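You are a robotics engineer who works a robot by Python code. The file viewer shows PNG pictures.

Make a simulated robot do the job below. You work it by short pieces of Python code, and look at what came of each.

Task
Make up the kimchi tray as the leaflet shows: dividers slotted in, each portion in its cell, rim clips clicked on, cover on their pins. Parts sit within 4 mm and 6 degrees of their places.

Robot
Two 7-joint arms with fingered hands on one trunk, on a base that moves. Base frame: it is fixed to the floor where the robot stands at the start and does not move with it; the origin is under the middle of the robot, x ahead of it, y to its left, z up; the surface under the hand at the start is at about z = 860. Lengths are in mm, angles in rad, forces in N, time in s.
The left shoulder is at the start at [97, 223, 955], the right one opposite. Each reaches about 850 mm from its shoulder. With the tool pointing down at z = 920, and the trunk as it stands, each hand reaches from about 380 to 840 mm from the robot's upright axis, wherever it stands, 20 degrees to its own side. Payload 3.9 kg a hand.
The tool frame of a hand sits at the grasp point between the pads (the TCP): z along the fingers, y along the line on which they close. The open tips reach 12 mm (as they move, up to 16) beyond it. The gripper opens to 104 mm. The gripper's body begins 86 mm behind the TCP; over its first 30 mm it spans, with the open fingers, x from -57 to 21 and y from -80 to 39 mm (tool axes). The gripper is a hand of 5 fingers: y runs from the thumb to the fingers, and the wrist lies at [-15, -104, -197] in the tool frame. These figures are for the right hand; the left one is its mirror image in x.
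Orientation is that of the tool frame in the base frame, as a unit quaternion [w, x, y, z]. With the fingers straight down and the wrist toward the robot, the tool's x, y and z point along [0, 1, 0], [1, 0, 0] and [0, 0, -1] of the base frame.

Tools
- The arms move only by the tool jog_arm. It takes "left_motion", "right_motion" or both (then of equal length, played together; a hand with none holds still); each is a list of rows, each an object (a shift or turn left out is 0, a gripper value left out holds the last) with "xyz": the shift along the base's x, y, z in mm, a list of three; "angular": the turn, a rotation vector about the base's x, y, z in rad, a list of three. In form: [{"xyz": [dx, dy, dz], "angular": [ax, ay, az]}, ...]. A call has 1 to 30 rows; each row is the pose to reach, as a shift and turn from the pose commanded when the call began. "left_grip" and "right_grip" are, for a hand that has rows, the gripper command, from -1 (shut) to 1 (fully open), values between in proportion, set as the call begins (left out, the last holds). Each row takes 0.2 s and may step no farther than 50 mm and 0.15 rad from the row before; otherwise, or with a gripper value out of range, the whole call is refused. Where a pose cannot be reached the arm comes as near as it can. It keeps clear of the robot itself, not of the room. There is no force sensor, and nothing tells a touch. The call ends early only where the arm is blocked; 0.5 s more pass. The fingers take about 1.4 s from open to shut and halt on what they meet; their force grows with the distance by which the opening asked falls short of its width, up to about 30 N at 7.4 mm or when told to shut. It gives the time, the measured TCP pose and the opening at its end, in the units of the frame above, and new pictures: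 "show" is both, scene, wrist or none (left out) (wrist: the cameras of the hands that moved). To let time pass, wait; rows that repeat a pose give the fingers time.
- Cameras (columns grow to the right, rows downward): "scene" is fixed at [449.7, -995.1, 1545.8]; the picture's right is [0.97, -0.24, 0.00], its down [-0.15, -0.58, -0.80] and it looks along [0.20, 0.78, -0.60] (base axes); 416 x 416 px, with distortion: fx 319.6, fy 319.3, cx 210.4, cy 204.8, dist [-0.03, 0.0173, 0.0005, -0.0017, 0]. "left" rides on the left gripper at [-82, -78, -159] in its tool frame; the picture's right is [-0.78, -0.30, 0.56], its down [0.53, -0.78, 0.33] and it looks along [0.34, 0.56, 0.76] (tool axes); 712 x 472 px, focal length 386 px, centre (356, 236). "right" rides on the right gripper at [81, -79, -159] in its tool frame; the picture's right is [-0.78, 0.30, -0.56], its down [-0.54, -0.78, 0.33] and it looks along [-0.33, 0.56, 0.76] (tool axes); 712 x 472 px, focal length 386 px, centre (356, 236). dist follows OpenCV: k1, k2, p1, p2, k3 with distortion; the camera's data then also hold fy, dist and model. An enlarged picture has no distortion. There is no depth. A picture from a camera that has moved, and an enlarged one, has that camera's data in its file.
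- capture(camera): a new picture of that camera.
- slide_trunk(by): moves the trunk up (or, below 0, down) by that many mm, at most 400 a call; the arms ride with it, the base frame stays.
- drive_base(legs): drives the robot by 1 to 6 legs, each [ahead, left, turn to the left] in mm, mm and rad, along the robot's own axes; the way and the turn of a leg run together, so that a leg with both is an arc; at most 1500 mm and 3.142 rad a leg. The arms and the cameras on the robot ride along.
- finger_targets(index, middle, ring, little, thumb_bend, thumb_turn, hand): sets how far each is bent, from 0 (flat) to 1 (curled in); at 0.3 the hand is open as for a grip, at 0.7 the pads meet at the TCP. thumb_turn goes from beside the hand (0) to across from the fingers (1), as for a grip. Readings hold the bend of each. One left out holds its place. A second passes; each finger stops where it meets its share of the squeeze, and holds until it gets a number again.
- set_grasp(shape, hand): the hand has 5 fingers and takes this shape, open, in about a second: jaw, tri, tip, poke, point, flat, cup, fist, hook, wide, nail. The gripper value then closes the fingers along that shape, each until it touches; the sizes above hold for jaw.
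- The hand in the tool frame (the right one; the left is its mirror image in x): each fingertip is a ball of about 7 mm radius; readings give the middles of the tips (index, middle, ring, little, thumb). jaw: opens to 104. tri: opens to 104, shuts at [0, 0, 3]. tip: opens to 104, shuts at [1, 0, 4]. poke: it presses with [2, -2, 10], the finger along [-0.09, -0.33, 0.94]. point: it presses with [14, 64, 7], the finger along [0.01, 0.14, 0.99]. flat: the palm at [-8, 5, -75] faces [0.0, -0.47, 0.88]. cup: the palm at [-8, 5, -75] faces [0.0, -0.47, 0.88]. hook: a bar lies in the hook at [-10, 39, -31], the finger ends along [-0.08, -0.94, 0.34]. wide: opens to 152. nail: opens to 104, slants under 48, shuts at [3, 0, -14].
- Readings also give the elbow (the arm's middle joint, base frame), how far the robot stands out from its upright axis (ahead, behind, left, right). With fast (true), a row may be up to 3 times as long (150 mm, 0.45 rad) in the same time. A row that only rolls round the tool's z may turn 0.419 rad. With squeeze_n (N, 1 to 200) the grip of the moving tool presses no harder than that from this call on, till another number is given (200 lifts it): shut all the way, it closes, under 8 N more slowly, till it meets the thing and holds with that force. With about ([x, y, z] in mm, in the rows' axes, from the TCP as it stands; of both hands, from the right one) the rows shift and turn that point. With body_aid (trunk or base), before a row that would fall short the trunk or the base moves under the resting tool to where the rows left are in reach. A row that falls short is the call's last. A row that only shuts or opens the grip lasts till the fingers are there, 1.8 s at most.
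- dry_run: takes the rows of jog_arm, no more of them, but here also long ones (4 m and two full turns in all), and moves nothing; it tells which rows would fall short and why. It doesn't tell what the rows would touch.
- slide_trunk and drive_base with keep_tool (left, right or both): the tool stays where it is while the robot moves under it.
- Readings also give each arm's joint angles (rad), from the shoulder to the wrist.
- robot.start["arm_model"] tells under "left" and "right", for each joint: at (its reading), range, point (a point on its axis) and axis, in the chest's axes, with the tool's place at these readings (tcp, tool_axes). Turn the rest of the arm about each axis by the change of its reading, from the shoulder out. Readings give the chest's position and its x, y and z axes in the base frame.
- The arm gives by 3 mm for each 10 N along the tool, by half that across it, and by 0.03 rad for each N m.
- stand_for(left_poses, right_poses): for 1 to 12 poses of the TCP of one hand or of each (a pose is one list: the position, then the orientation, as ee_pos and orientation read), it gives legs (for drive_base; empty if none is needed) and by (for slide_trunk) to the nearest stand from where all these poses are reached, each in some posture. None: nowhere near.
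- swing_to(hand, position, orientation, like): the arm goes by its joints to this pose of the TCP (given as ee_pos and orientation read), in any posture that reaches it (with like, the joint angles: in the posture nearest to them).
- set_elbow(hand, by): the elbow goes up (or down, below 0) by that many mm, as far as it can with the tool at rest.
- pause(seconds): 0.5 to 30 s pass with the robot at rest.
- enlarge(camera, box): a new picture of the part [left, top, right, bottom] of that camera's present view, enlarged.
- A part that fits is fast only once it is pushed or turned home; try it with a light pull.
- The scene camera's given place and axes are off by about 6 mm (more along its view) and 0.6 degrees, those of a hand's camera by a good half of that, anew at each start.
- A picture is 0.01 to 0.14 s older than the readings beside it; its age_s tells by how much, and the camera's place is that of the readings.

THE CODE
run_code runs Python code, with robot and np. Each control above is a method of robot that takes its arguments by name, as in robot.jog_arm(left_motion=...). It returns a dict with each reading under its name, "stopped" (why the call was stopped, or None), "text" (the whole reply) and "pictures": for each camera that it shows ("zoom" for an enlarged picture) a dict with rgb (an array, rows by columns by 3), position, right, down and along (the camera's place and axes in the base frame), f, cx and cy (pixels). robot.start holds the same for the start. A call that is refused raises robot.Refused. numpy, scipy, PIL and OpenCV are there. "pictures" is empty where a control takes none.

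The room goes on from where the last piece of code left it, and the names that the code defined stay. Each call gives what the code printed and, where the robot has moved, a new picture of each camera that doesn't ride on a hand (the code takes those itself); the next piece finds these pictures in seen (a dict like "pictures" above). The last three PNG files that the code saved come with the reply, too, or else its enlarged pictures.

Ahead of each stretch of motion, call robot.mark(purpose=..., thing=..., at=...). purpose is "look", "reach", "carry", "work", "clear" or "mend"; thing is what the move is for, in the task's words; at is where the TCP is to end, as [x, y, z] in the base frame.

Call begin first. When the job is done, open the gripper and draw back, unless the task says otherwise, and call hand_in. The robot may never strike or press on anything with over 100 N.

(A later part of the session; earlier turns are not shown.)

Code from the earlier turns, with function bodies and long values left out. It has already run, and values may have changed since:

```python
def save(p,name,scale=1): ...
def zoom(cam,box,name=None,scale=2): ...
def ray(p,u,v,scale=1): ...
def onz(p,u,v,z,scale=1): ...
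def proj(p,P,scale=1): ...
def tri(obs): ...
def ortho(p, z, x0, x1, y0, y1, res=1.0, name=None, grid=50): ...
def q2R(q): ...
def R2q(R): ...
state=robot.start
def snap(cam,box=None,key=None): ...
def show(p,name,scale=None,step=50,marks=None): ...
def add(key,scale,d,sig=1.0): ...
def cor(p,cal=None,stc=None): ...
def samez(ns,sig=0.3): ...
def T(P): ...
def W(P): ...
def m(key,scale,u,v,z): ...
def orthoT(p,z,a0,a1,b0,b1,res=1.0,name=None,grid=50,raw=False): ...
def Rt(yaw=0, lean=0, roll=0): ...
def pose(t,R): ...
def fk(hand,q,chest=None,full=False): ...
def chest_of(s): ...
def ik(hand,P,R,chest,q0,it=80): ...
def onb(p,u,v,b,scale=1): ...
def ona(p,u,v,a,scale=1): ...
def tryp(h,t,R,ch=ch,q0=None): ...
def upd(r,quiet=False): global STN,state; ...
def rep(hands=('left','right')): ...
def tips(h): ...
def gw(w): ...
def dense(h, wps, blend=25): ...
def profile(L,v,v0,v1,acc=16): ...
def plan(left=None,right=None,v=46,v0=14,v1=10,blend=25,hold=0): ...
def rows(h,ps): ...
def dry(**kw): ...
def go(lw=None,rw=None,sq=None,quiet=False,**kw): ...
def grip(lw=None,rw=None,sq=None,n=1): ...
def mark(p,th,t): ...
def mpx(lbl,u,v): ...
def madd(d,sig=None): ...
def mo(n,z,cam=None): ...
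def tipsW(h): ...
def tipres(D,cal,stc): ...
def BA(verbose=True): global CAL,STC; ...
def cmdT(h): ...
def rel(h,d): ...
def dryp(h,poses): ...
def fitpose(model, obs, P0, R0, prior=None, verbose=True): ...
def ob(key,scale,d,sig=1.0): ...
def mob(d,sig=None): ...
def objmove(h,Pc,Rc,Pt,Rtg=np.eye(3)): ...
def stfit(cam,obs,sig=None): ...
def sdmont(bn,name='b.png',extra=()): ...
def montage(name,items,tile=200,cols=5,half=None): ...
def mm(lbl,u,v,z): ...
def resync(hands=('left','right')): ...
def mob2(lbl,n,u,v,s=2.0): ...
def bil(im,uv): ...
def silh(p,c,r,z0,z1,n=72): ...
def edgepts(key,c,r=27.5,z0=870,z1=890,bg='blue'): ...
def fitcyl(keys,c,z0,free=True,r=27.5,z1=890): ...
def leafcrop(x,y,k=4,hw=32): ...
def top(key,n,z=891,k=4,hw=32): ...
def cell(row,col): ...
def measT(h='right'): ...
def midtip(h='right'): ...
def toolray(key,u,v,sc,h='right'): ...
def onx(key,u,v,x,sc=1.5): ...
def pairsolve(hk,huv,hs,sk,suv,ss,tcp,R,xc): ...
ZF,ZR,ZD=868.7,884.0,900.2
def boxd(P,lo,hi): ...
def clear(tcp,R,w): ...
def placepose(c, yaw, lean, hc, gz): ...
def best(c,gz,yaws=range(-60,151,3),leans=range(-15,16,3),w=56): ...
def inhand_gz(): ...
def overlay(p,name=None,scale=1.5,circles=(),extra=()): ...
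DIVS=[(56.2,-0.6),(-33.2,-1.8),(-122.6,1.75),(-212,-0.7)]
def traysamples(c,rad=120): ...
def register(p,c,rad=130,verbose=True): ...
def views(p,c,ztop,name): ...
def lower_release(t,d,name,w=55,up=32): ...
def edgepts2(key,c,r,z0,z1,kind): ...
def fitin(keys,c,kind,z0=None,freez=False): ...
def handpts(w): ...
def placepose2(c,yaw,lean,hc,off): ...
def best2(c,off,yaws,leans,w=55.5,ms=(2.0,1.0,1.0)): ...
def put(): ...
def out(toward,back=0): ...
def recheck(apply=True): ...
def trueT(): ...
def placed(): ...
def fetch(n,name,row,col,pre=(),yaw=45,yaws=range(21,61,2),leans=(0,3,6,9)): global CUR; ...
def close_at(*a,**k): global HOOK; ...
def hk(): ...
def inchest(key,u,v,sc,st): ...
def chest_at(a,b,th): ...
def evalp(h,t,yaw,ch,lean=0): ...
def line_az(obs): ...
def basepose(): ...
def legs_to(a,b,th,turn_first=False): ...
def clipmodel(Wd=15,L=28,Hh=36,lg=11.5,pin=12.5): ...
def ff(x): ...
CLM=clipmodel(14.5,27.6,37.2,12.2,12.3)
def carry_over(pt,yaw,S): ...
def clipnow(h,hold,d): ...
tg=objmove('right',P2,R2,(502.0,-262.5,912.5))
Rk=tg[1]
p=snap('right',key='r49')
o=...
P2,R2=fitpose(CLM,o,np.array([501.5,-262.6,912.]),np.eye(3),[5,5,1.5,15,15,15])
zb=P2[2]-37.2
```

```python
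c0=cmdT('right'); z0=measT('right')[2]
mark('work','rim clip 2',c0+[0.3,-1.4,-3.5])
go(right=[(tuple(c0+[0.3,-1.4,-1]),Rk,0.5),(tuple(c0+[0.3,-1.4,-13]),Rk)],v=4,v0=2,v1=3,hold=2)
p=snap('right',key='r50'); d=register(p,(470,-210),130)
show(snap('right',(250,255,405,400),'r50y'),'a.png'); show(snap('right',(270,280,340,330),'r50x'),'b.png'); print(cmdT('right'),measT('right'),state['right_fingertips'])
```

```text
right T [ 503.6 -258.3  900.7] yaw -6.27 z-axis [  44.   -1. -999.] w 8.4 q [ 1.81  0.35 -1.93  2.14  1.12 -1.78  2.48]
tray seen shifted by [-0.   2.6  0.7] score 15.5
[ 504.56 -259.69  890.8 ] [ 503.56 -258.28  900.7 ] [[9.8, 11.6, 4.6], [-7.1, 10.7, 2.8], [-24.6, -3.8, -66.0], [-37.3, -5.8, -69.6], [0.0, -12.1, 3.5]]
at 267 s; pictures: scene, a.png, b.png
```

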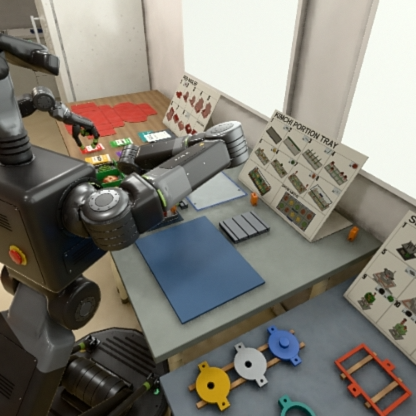

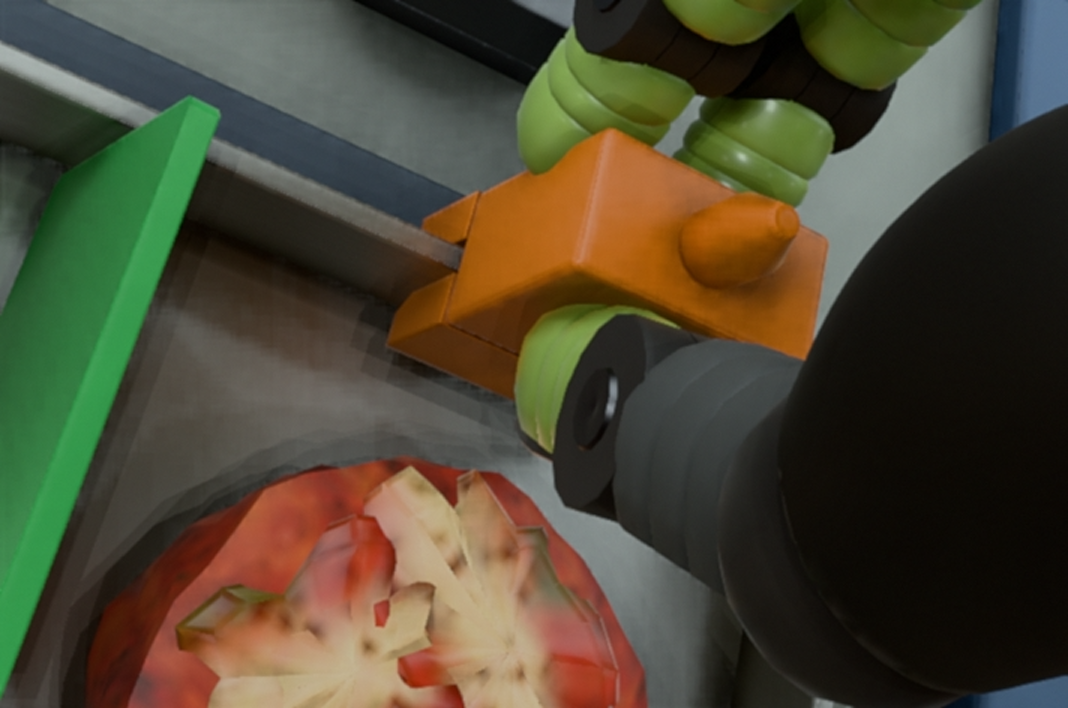

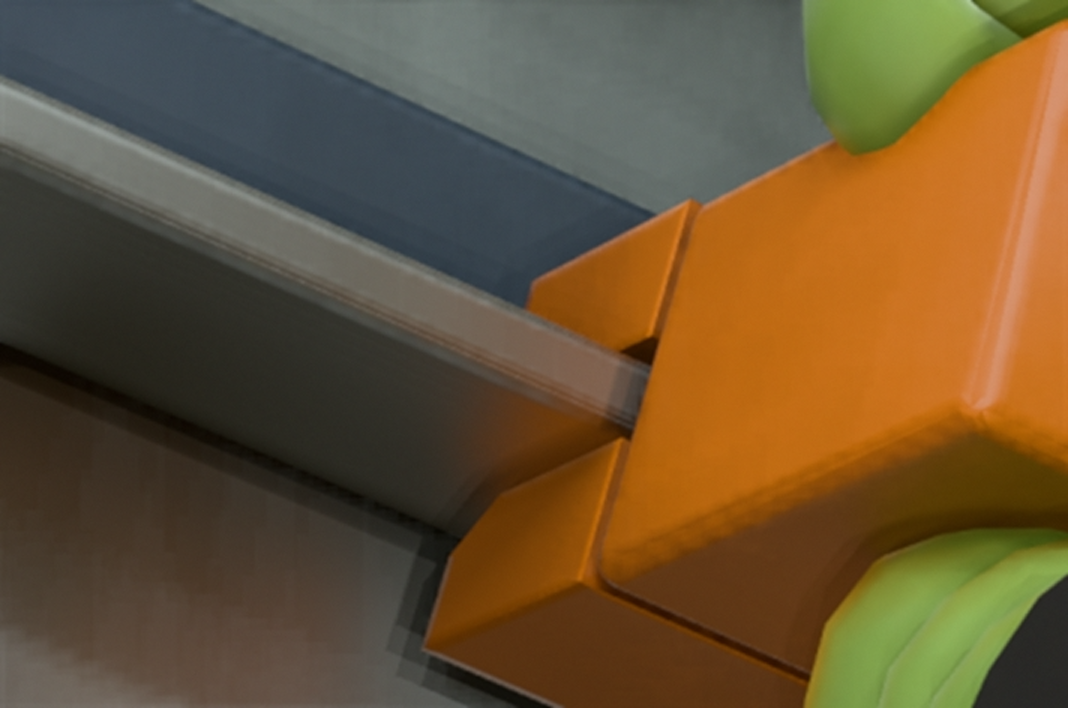

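```python
z0=measT('right')[2]
go(right=[(rel('right',(0,0,13)),Rk)],v=13,v0=13,v1=13,hold=1)
print(cmdT('right'),measT('right'),measT('right')[2]-z0,state['right_fingertips'])
show(snap('right',(270,280,340,330),'r51x'),'b.png')
```

```text
right T [ 503.4 -256.5  905.8] yaw -5.86 z-axis [  38.   -5. -999.] w 7.9 q [ 1.82  0.36 -1.92  2.14  1.14 -1.78  2.47]
[ 504.56 -259.69  903.8 ] [ 503.39 -256.48  905.8 ] 5.099999999999909 [[9.8, 11.6, 4.6], [-9.3, 10.3, 3.6], [-24.6, -3.8, -66.0], [-37.3, -5.8, -69.6], [1.0, -12.7, 2.7]]
at 268 s; pictures: scene, b.png
```

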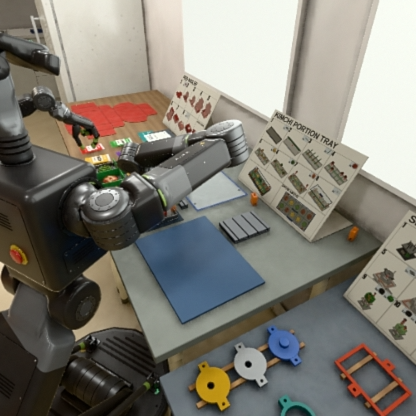

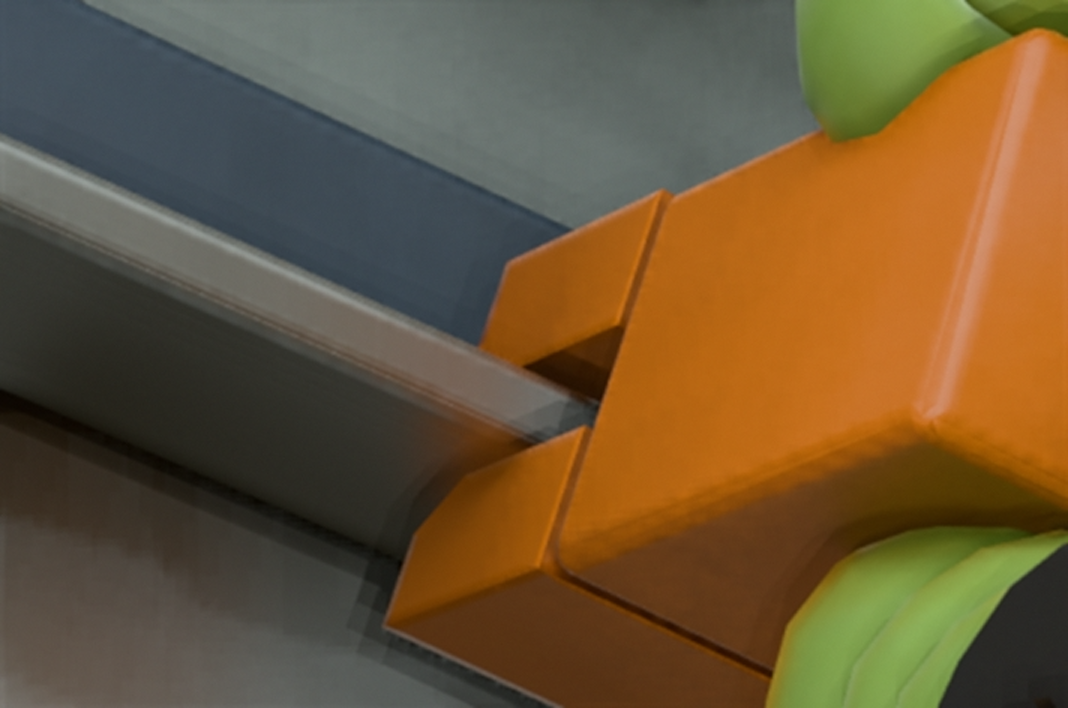

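```python
mark('mend','rim clip 2',rel('right',(0,0,21)))
go(right=[(rel('right',(0,-0.5,21)),Rk)],v=10,v0=6,v1=5,sq=18,hold=1)
p=snap('right',key='r52'); d=register(p,(470,-210),130)
show(snap('right',(250,255,405,400),'r52y'),'a.png'); show(snap('right',(270,280,340,330),'r52x'),'b.png'); show(snap('right',(300,350,410,470),'r52w'),'c.png'); print(cmdT('right'),measT('right'),state['right_fingertips'])
```

```text
right T [ 503.5 -259.   927.1] yaw -6.34 z-axis [  39.   -7. -999.] w 9.0 q [ 1.91  0.35 -1.94  2.16  1.22 -1.75  2.48]
tray seen shifted by [0.2 2.5 0.3] score 17.5
[ 504.56 -260.19  924.8 ] [ 503.49 -258.98  927.1 ] [[7.0, 11.4, 4.1], [-9.1, 9.9, 2.6], [-24.6, -3.8, -66.0], [-37.3, -5.8, -69.6], [3.0, -12.9, 3.0]]
at 269 s; pictures: scene, a.png, b.png, c.png
```

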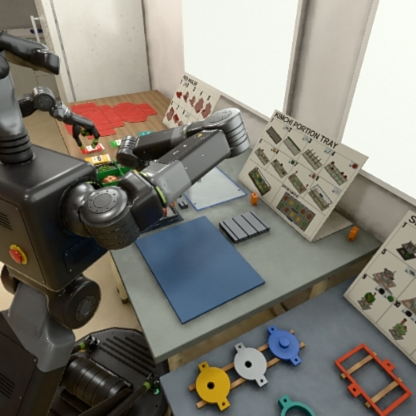

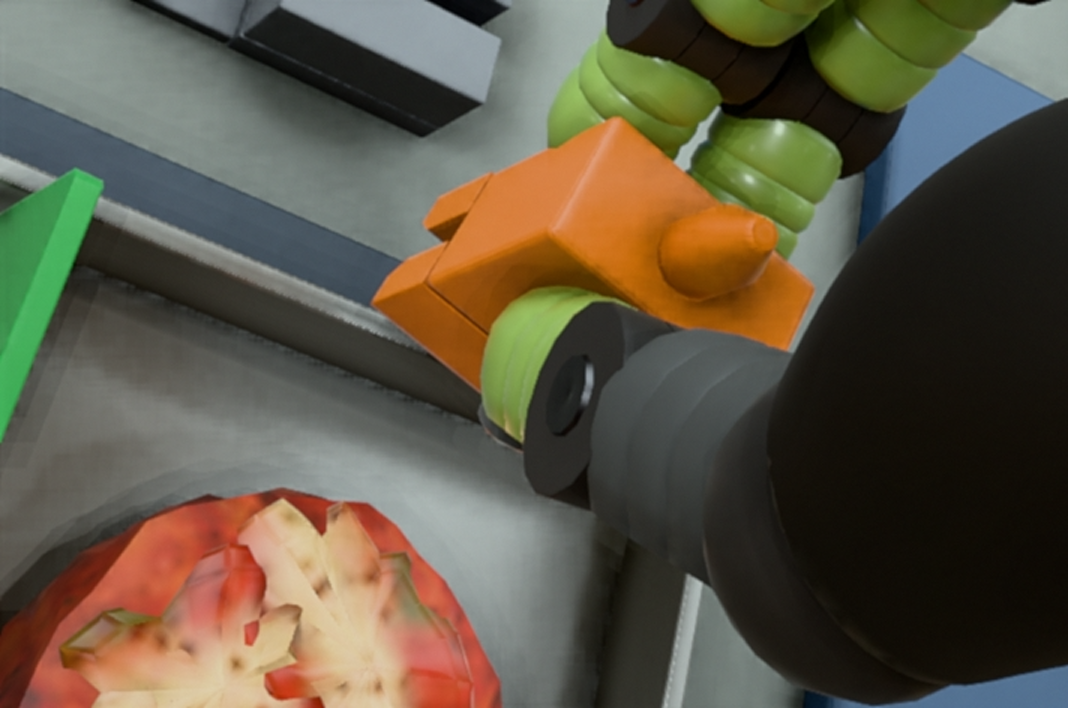

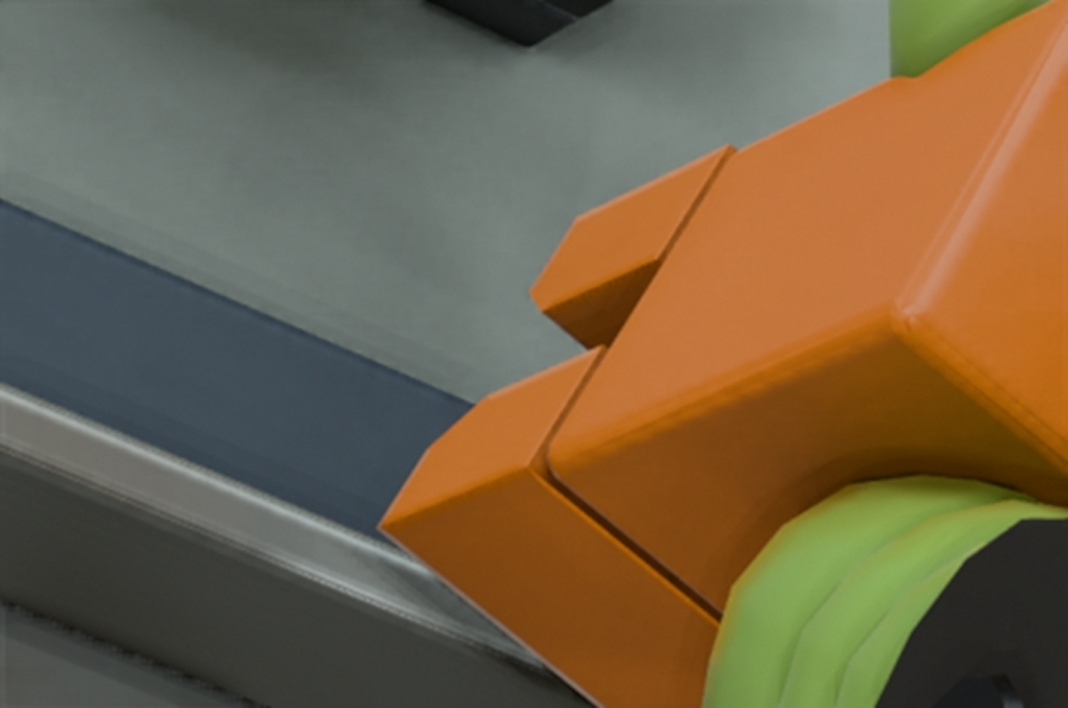

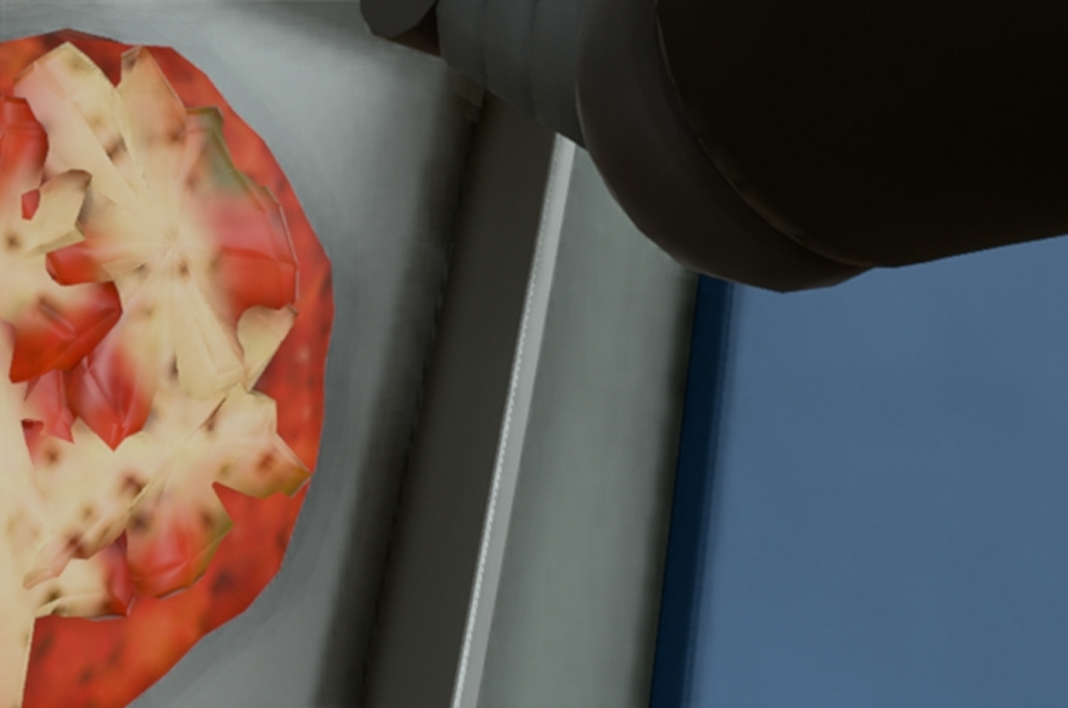

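```python
o=ob('r52y',1.5,dict(tFL=(617,115), tNL=(549,234), tFR=(816,286), mNL=(425,280), bNL=(372,304), mFL=(493,173), pin=(764,235)),1.2)
P2,R2=fitpose(CLM,o,measT('right')-d+[-2,-3,8],np.eye(3),[5,5,1.5,25,25,45])
for u,v in [(557,133),(575,147),(452,705),(477,705)]: print((u,v),m('r52w',1.5,u,v,ZR))
for u,v in [(75,168),(103,181),(2,440)]: print((u,v),m('r52y',1.5,u,v,ZD))
for u,v in [(200,465),(185,520)]: print((u,v),m('r52x',1.5,u,v,ZR))
print(P2-(measT('right')-d)); print(DIVS)
```

```text
pos [ 500.8  -262.31  934.39] rot deg (a,b,z) [ -0.27  -1.95 -15.46] sd [0.35 0.4  0.7  0.56 0.56 0.72] res [0.1 0.6 0.2 1.1 0.8 0.7 0.2]
(557, 133) [ 487.5 -301.8  884. ]
(575, 147) [ 486.9 -304.3  884. ]
(452, 705) [ 437.7 -301.7  884. ]
(477, 705) [ 438.1 -304.3  884. ]
(75, 168) [ 498.4 -211.9  900.2]
(103, 181) [ 498.3 -214.9  900.2]
(2, 440) [ 471.9 -214.9  900.2]
(200, 465) [ 502.8 -244.6  884. ]
(185, 520) [ 500.5 -244.7  884. ]
[-2.5  -0.85  7.58]
[(56.2, -0.6), (-33.2, -1.8), (-122.6, 1.75), (-212, -0.7)]
at 269 s; pictures: none, as the robot has not moved
```

```python
tg=objmove('right',P2,R2,(501.65,-263.3,925.2)); print(tg[0],cmdT('right')); Rk=tg[1]
mark('mend','rim clip 2',tg[0])
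go(right=[tg],v=20,hold=1)
p=snap('right',key='r53'); d=register(p,(470,-210),130)
show(snap('right',(240,255,405,400),'r53y'),'a.png'); show(snap('right',(270,280,340,330),'r53x'),'b.png'); show(snap('right',(280,350,390,470),'r53w'),'c.png'); print(cmdT('right'),measT('right'),state['right_fingertips'])
```

```text
(np.float64(504.3822279265556), np.float64(-260.25336503968606), np.float64(915.5066114879647)) [ 504.56 -260.19  924.8 ]
right T [ 501.9 -259.9  917.2] yaw 9.11 z-axis [    2.     4. -1000.] w 9.1 q [ 1.93  0.45 -1.98  2.24  1.08 -1.58  2.26]
tray seen shifted by [1.4 2.3 0.4] score 28.0
[ 504.38 -260.25  915.51] [ 501.91 -259.92  917.2 ] [[9.3, 11.7, 4.3], [-7.1, 12.1, 3.3], [-24.6, -3.8, -66.0], [-37.3, -5.8, -69.6], [1.4, -11.9, 3.4]]
at 271 s; pictures: scene, a.png, b.png, c.png
```

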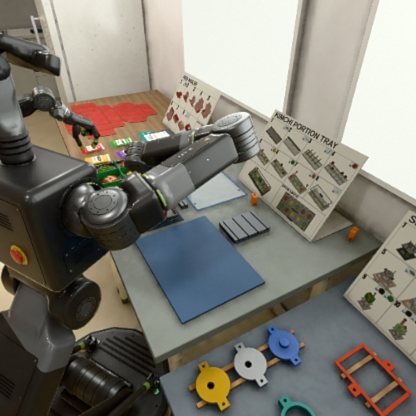

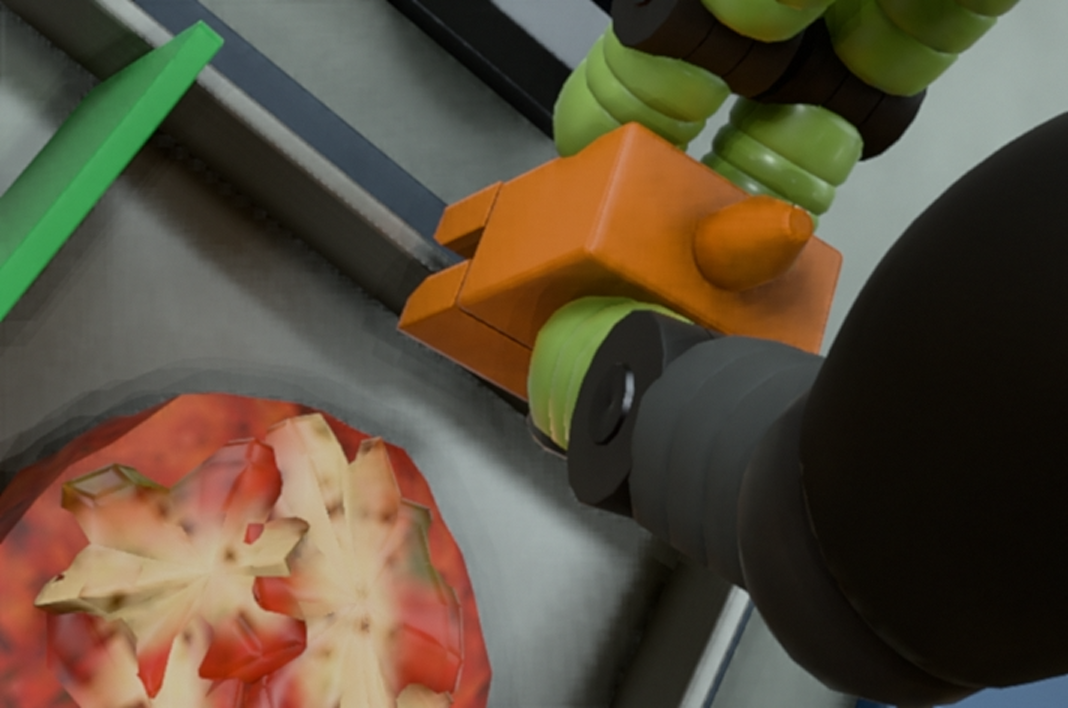

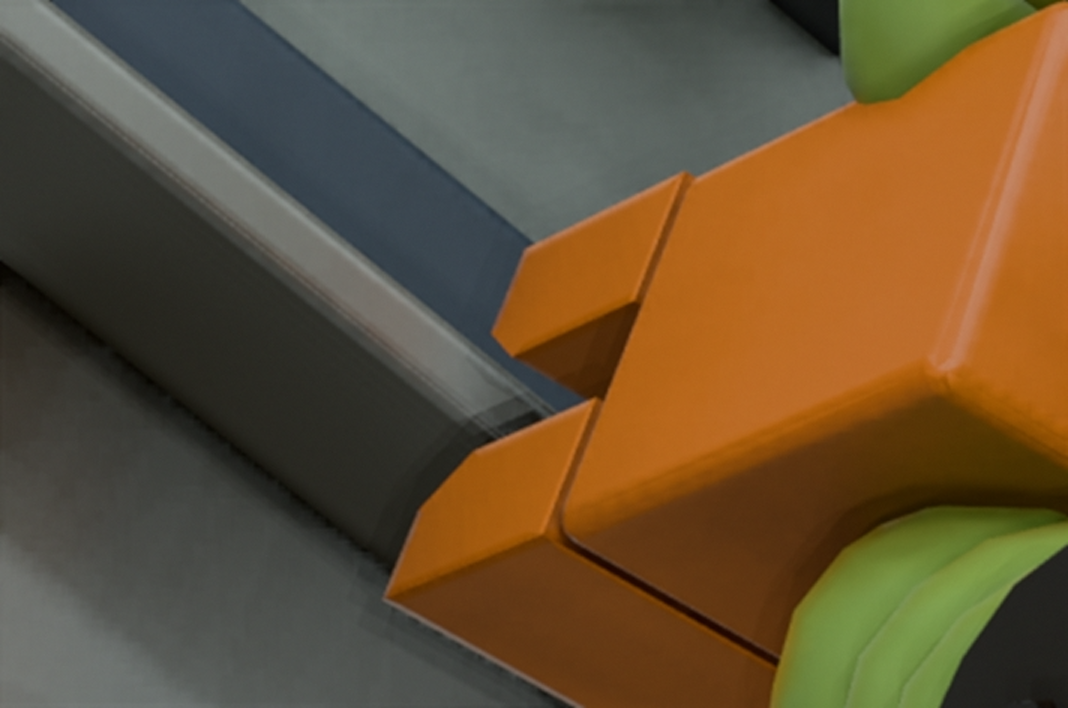

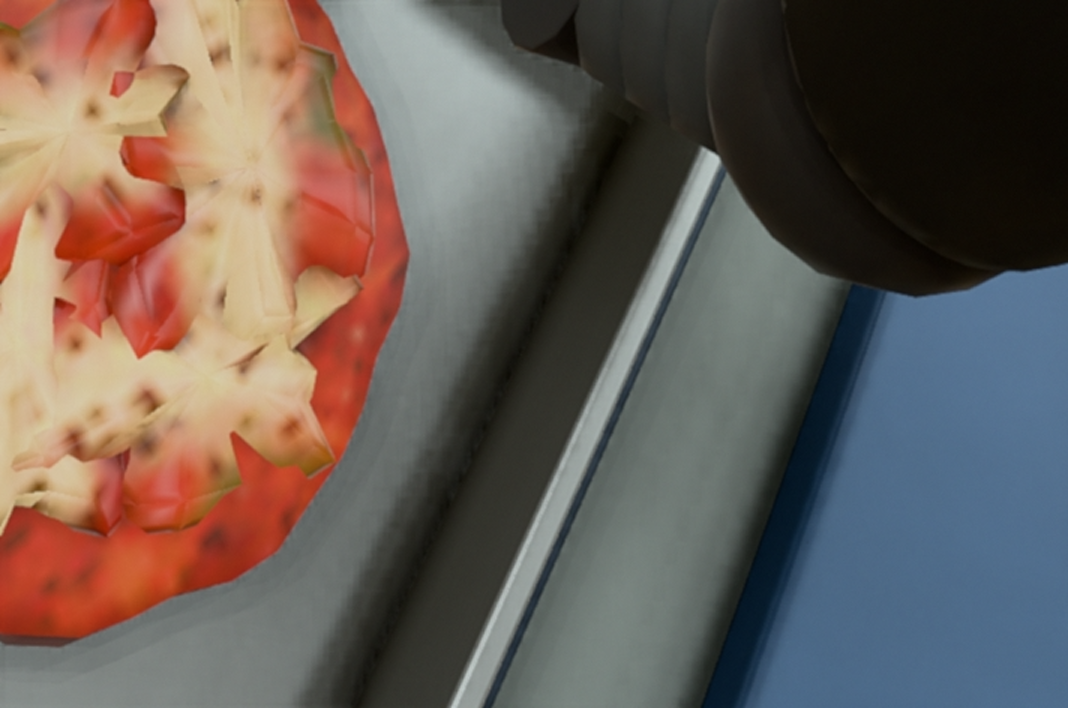

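```python
c0=cmdT('right')
go(right=[((c0[0]+1.0,c0[1]+0.5,c0[2]),Rt(-1,1.5))],v=10,rw=8,sq=20,hold=2)
p=snap('right',key='r54'); d=register(p,(470,-210),130)
show(snap('right',(240,255,405,400),'r54y'),'a.png'); show(snap('right',(270,280,340,330),'r54x'),'b.png'); show(snap('right',(280,350,390,470),'r54w'),'c.png'); print(cmdT('right'),measT('right'),state['right_fingertips'])
```

```text
right T [ 504.1 -258.1  916.9] yaw -0.82 z-axis [   24.     5. -1000.] w 10.1 q [ 1.9   0.39 -1.96  2.19  1.15 -1.68  2.4 ]
tray seen shifted by [1.3 2.3 0.5] score 18.8
[ 505.38 -259.75  915.51] [ 504.12 -258.11  916.9 ] [[9.3, 11.7, 4.3], [-9.4, 11.8, 4.1], [-24.6, -3.8, -66.0], [-37.3, -5.8, -69.6], [-0.3, -13.5, 3.2]]
at 272 s; pictures: scene, a.png, b.png, c.png
```

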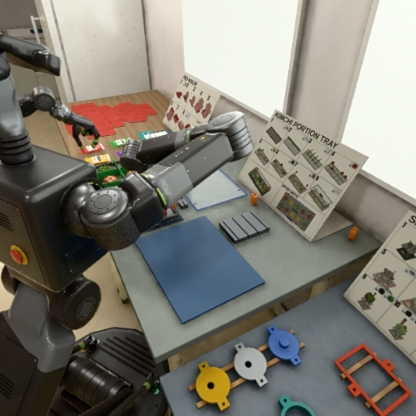

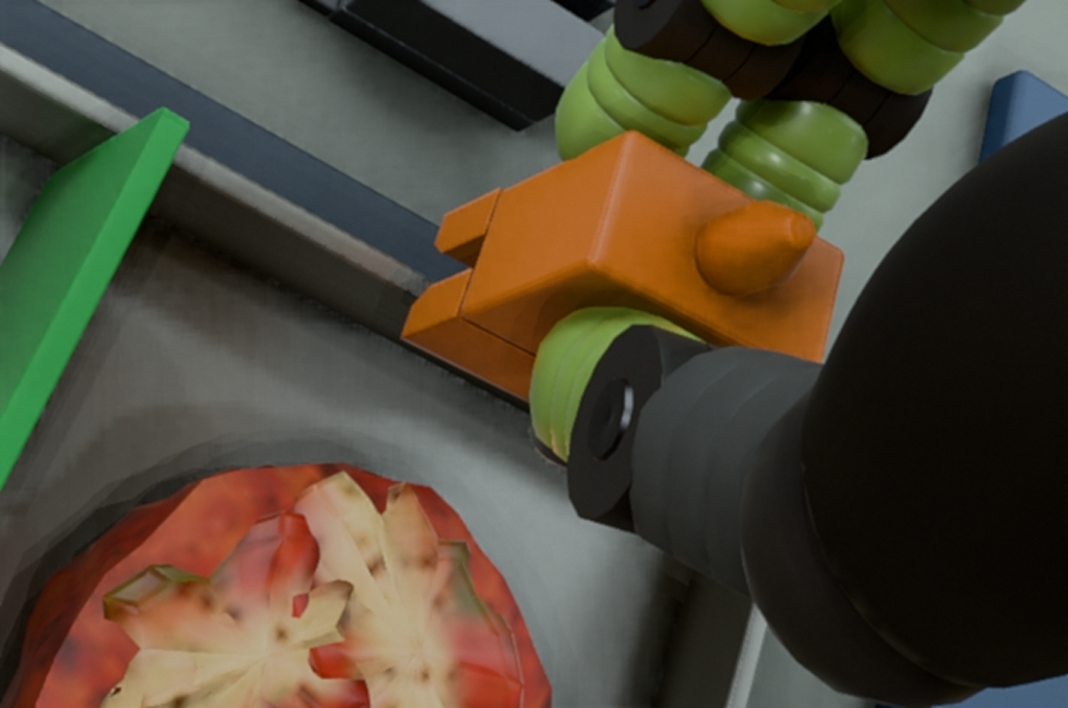

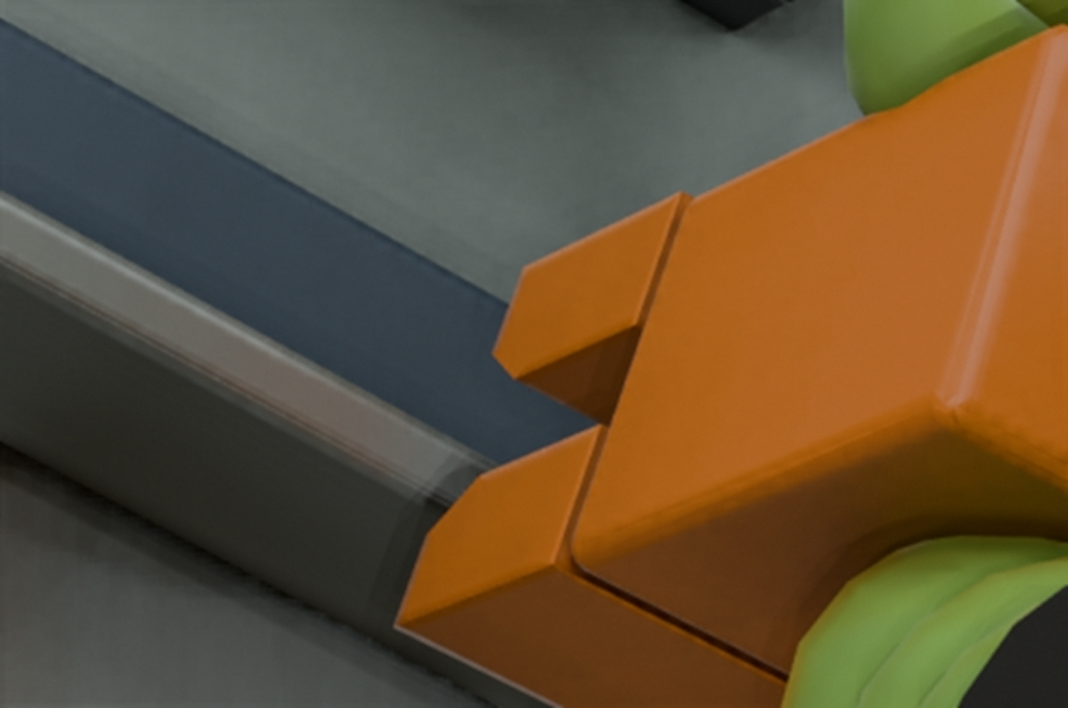

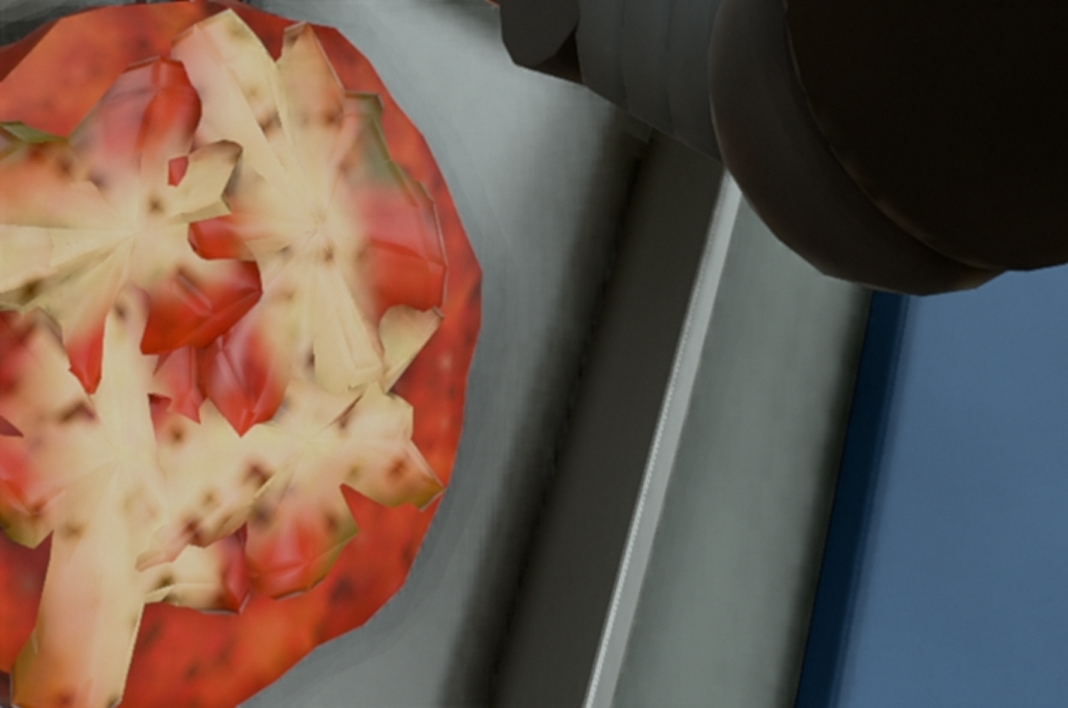

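```python
o=ob('r54y',1.5,dict(tFL=(631,128), tNL=(592,264), tFR=(848,254), mNL=(458,317), bNL=(401,338), mFL=(501,188), pin=(803,231)),1.2)
P2,R2=fitpose(CLM,o,measT('right')-d+[-2,-2,7.7],np.eye(3),[5,5,1,25,25,45])
zb=P2[2]-37.2
for u,v in [(726,170),(740,197),(584,705),(612,705)]: print((u,v),m('r54w',1.5,u,v,ZR))
for u,v in [(162,106),(190,123),(2,485)]: print((u,v),m('r54y',1.5,u,v,ZD))
for u,v in [(300,355),(280,408)]: print((u,v),m('r54x',1.5,u,v,ZR))
for u,v in [(493,354),(429,535)]: print((u,v),m('r54x',1.5,u,v,zb))
for u,v in [(640,326),(605,425)]: print((u,v),m('r54x',1.5,u,v,zb+12.2))
print(P2-(measT('right')-d))
```

```text
pos [ 501.81 -262.04  925.25] rot deg (a,b,z) [1.21 0.81 1.96] sd [0.37 0.36 0.7  0.59 0.58 0.71] res [0.5 0.7 0.9 0.8 0.5 1.4 0.7]
(726, 170) [ 486.8 -301.9  884. ]
(740, 197) [ 485.2 -304.2  884. ]
(584, 705) [ 441.  -301.7  884. ]
(612, 705) [ 441.7 -304.4  884. ]
(162, 106) [ 498.2 -211.7  900.2]
(190, 123) [ 498.  -214.9  900.2]
(2, 485) [ 461.  -214.5  900.2]
(300, 355) [ 502.6 -241.7  884. ]
(280, 408) [ 500.4 -241.8  884. ]
(493, 354) [ 504.7 -247.4  888.1]
(429, 535) [ 497.2 -247.7  888.1]
(640, 326) [ 503.1 -247.7  900.3]
(605, 425) [ 499.1 -247.9  900.3]
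[-1.06 -1.61  8.89]
at 272 s; pictures: none, as the robot has not moved
```

```python
tg=objmove('right',P2,R2,(501.5,-263.3,922.5)); print(tg[0],cmdT('right')); Rk=tg[1]; c1=np.array(tg[0])
mark('work','rim clip 2',c1+[0,0,-13.5])
go(right=[(tuple(c1),Rk,1),(tuple(c1+[0,0,-20.5]),Rk)],v=5,v0=3,v1=3,hold=2)
p=snap('right',key='r55'); d=register(p,(470,-210),130)
show(snap('right',(240,255,405,400),'r55y'),'a.png'); show(snap('right',(270,280,340,330),'r55x'),'b.png'); show(snap('right',(290,370,400,470),'r55w'),'c.png'); print(cmdT('right'),measT('right'),state['right_fingertips'])
```

```text
(np.float64(505.2876997193876), np.float64(-261.3422419427634), np.float64(912.763096530397)) [ 505.38 -259.75  915.51]
right T [ 503.7 -258.7  898.8] yaw -2.75 z-axis [  43.  -18. -999.] w 11.4 q [ 1.86  0.34 -2.    2.16  1.12 -1.7   2.46]
tray seen shifted by [2.1 2.2 0.5] score 16.9
[ 505.29 -261.34  892.26] [ 503.66 -258.71  898.8 ] [[7.8, 11.1, 4.3], [-7.9, 12.1, 3.3], [-24.6, -3.8, -66.0], [-37.3, -5.8, -69.6], [0.6, -13.5, 2.5]]
at 275 s; pictures: scene, a.png, b.png, c.png
```

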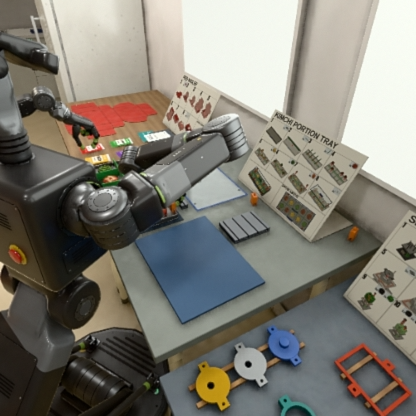

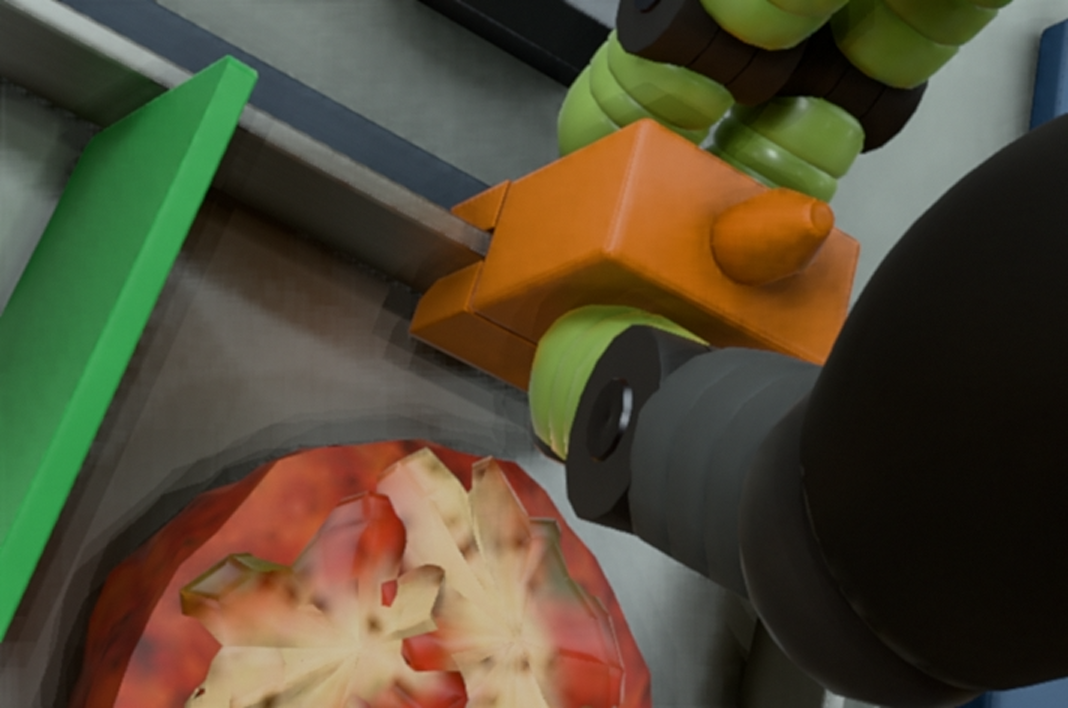

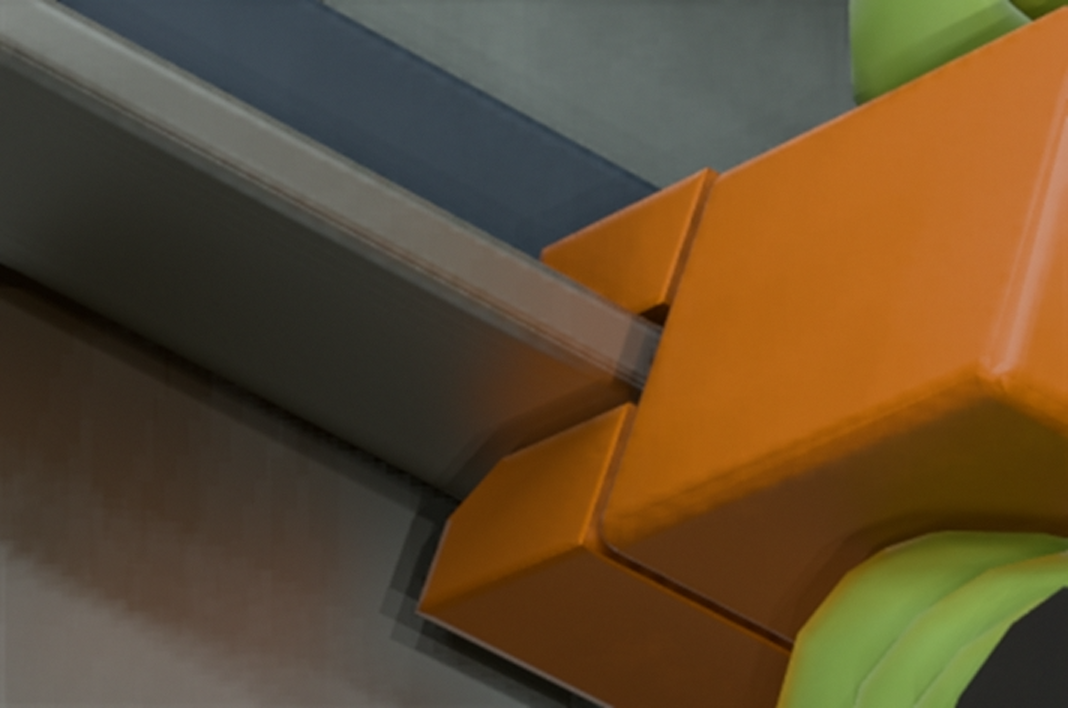

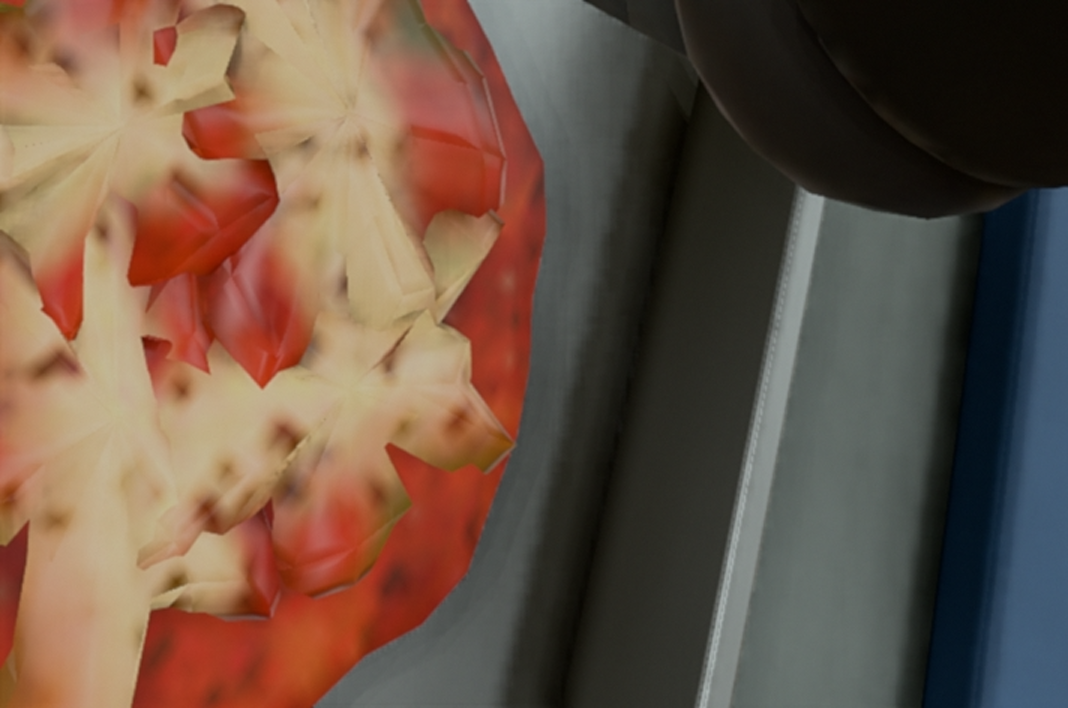

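```python
o=ob('r55y',1.5,dict(tFL=(648,116), tNL=(607,253), tFR=(864,241), mNL=(469,309), bNL=(410,332), mFL=(512,180), pin=(820,218)),1.2)
P2,R2=fitpose(CLM,o,np.array([501.5,-263,909.]),np.eye(3),[5,5,.5,25,25,45])
for u,v in [(797,187),(824,197),(696,705),(731,705)]: print((u,v),m('r55w',1.5,u,v,ZR))
for u,v in [(228,55),(258,72)]: print((u,v),m('r55y',1.5,u,v,ZD))
for u,v in [(668,305),(634,404)]: print((u,v),m('r55x',1.5,u,v,ZR))
go(right=[(rel('right',(0,0,-3)),Rk)],v=3,v0=3,v1=3,hold=1)
z0=measT('right')[2]; print('deflection',z0-cmdT('right')[2]-1.5)
show(snap('right',(270,280,340,330),'r56x'),'a.png')
c0=cmdT('right')
go(right=[((c0[0],c0[1],z0-1.5+2.4),Rk)],v=5,v0=5,v1=2,hold=1)
print(cmdT('right'),measT('right'),measT('right')[2]-z0,state['right_fingertips'])
show(snap('right',(270,280,340,330),'r57x'),'b.png')
```

```text
pos [ 501.68 -262.39  909.38] rot deg (a,b,z) [0.3  0.08 0.44] sd [0.26 0.27 0.46 0.59 0.56 0.73] res [1.1 0.1 1.3 0.7 1.  0.9 1.4]
(797, 187) [ 474.8 -301.5  884. ]
(824, 197) [ 475. -304.  884.]
(696, 705) [ 441.6 -301.4  884. ]
(731, 705) [ 442.3 -304.2  884. ]
(228, 55) [ 498.2 -211.8  900.2]
(258, 72) [ 498.1 -214.8  900.2]
(668, 305) [ 503.5 -248.5  884. ]
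(634, 404) [ 499.6 -248.5  884. ]
right T [ 503.7 -258.6  898.3] yaw -2.75 z-axis [  46.  -15. -999.] w 10.6 q [ 1.86  0.35 -2.    2.16  1.12 -1.7   2.46]
deflection 7.536903469602976
right T [ 504.3 -259.5  900.8] yaw -2.58 z-axis [  38.  -21. -999.] w 9.3 q [ 1.86  0.35 -1.99  2.16  1.13 -1.71  2.45]
[ 505.29 -261.34  899.2 ] [ 504.29 -259.49  900.8 ] 2.5 [[7.3, 12.5, 4.3], [-9.4, 12.6, 4.0], [-24.6, -3.8, -66.0], [-37.3, -5.8, -69.6], [1.2, -13.0, 2.7]]
at 277 s; pictures: scene, a.png, b.png
```

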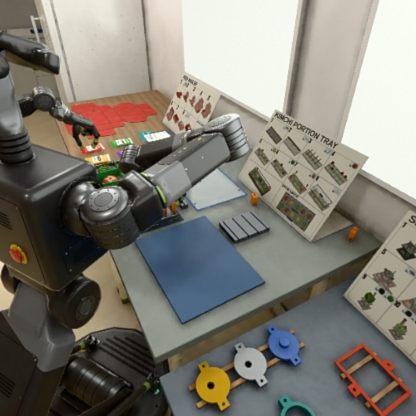

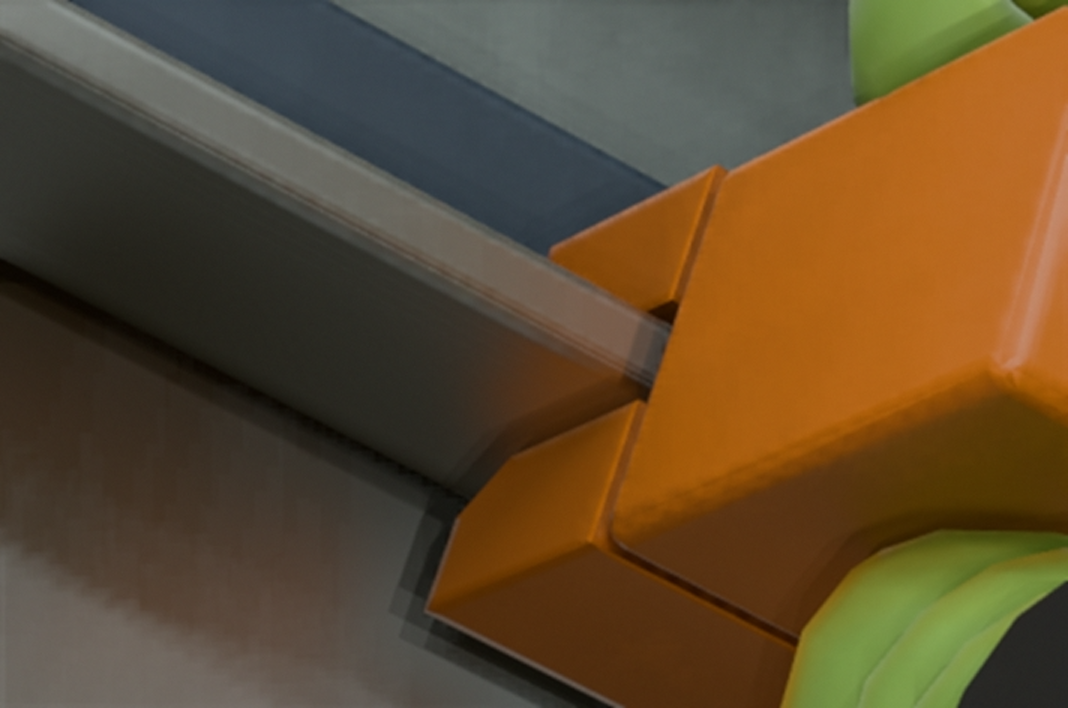

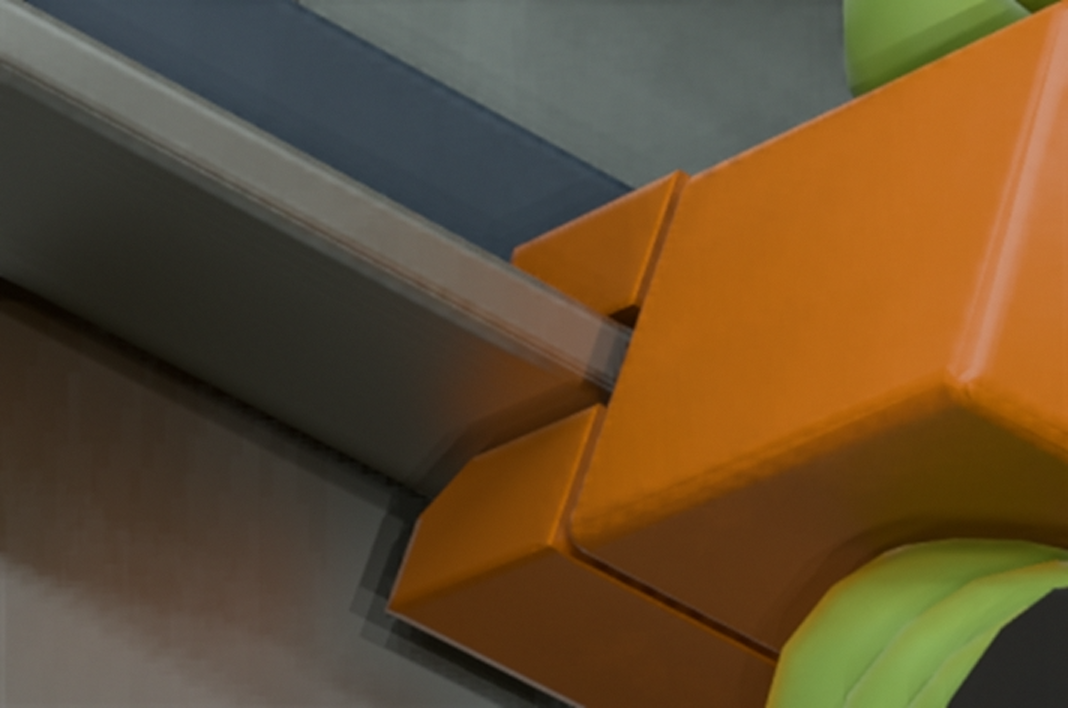

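```python
z0=measT('right')[2]
go(right=[(rel('right',(0,0,2.2)),Rk)],v=1.2,v0=1.2,v1=1.2,hold=1)
print(cmdT('right'),measT('right'),measT('right')[2]-z0,state['right_fingertips'])
show(snap('right',(270,280,340,330),'r58x'),'b.png')
```

```text
right T [ 503.  -259.9  901.9] yaw -2.58 z-axis [  38.  -21. -999.] w 9.0 q [ 1.86  0.35 -1.99  2.16  1.13 -1.71  2.45]
[ 505.29 -261.34  901.4 ] [ 502.96 -259.88  901.9 ] 1.1000000000000227 [[9.0, 11.7, 3.3], [-9.5, 12.4, 3.6], [-24.6, -3.8, -66.0], [-37.3, -5.8, -69.6], [0.3, -14.6, 3.2]]
at 278 s; pictures: scene, b.png
```

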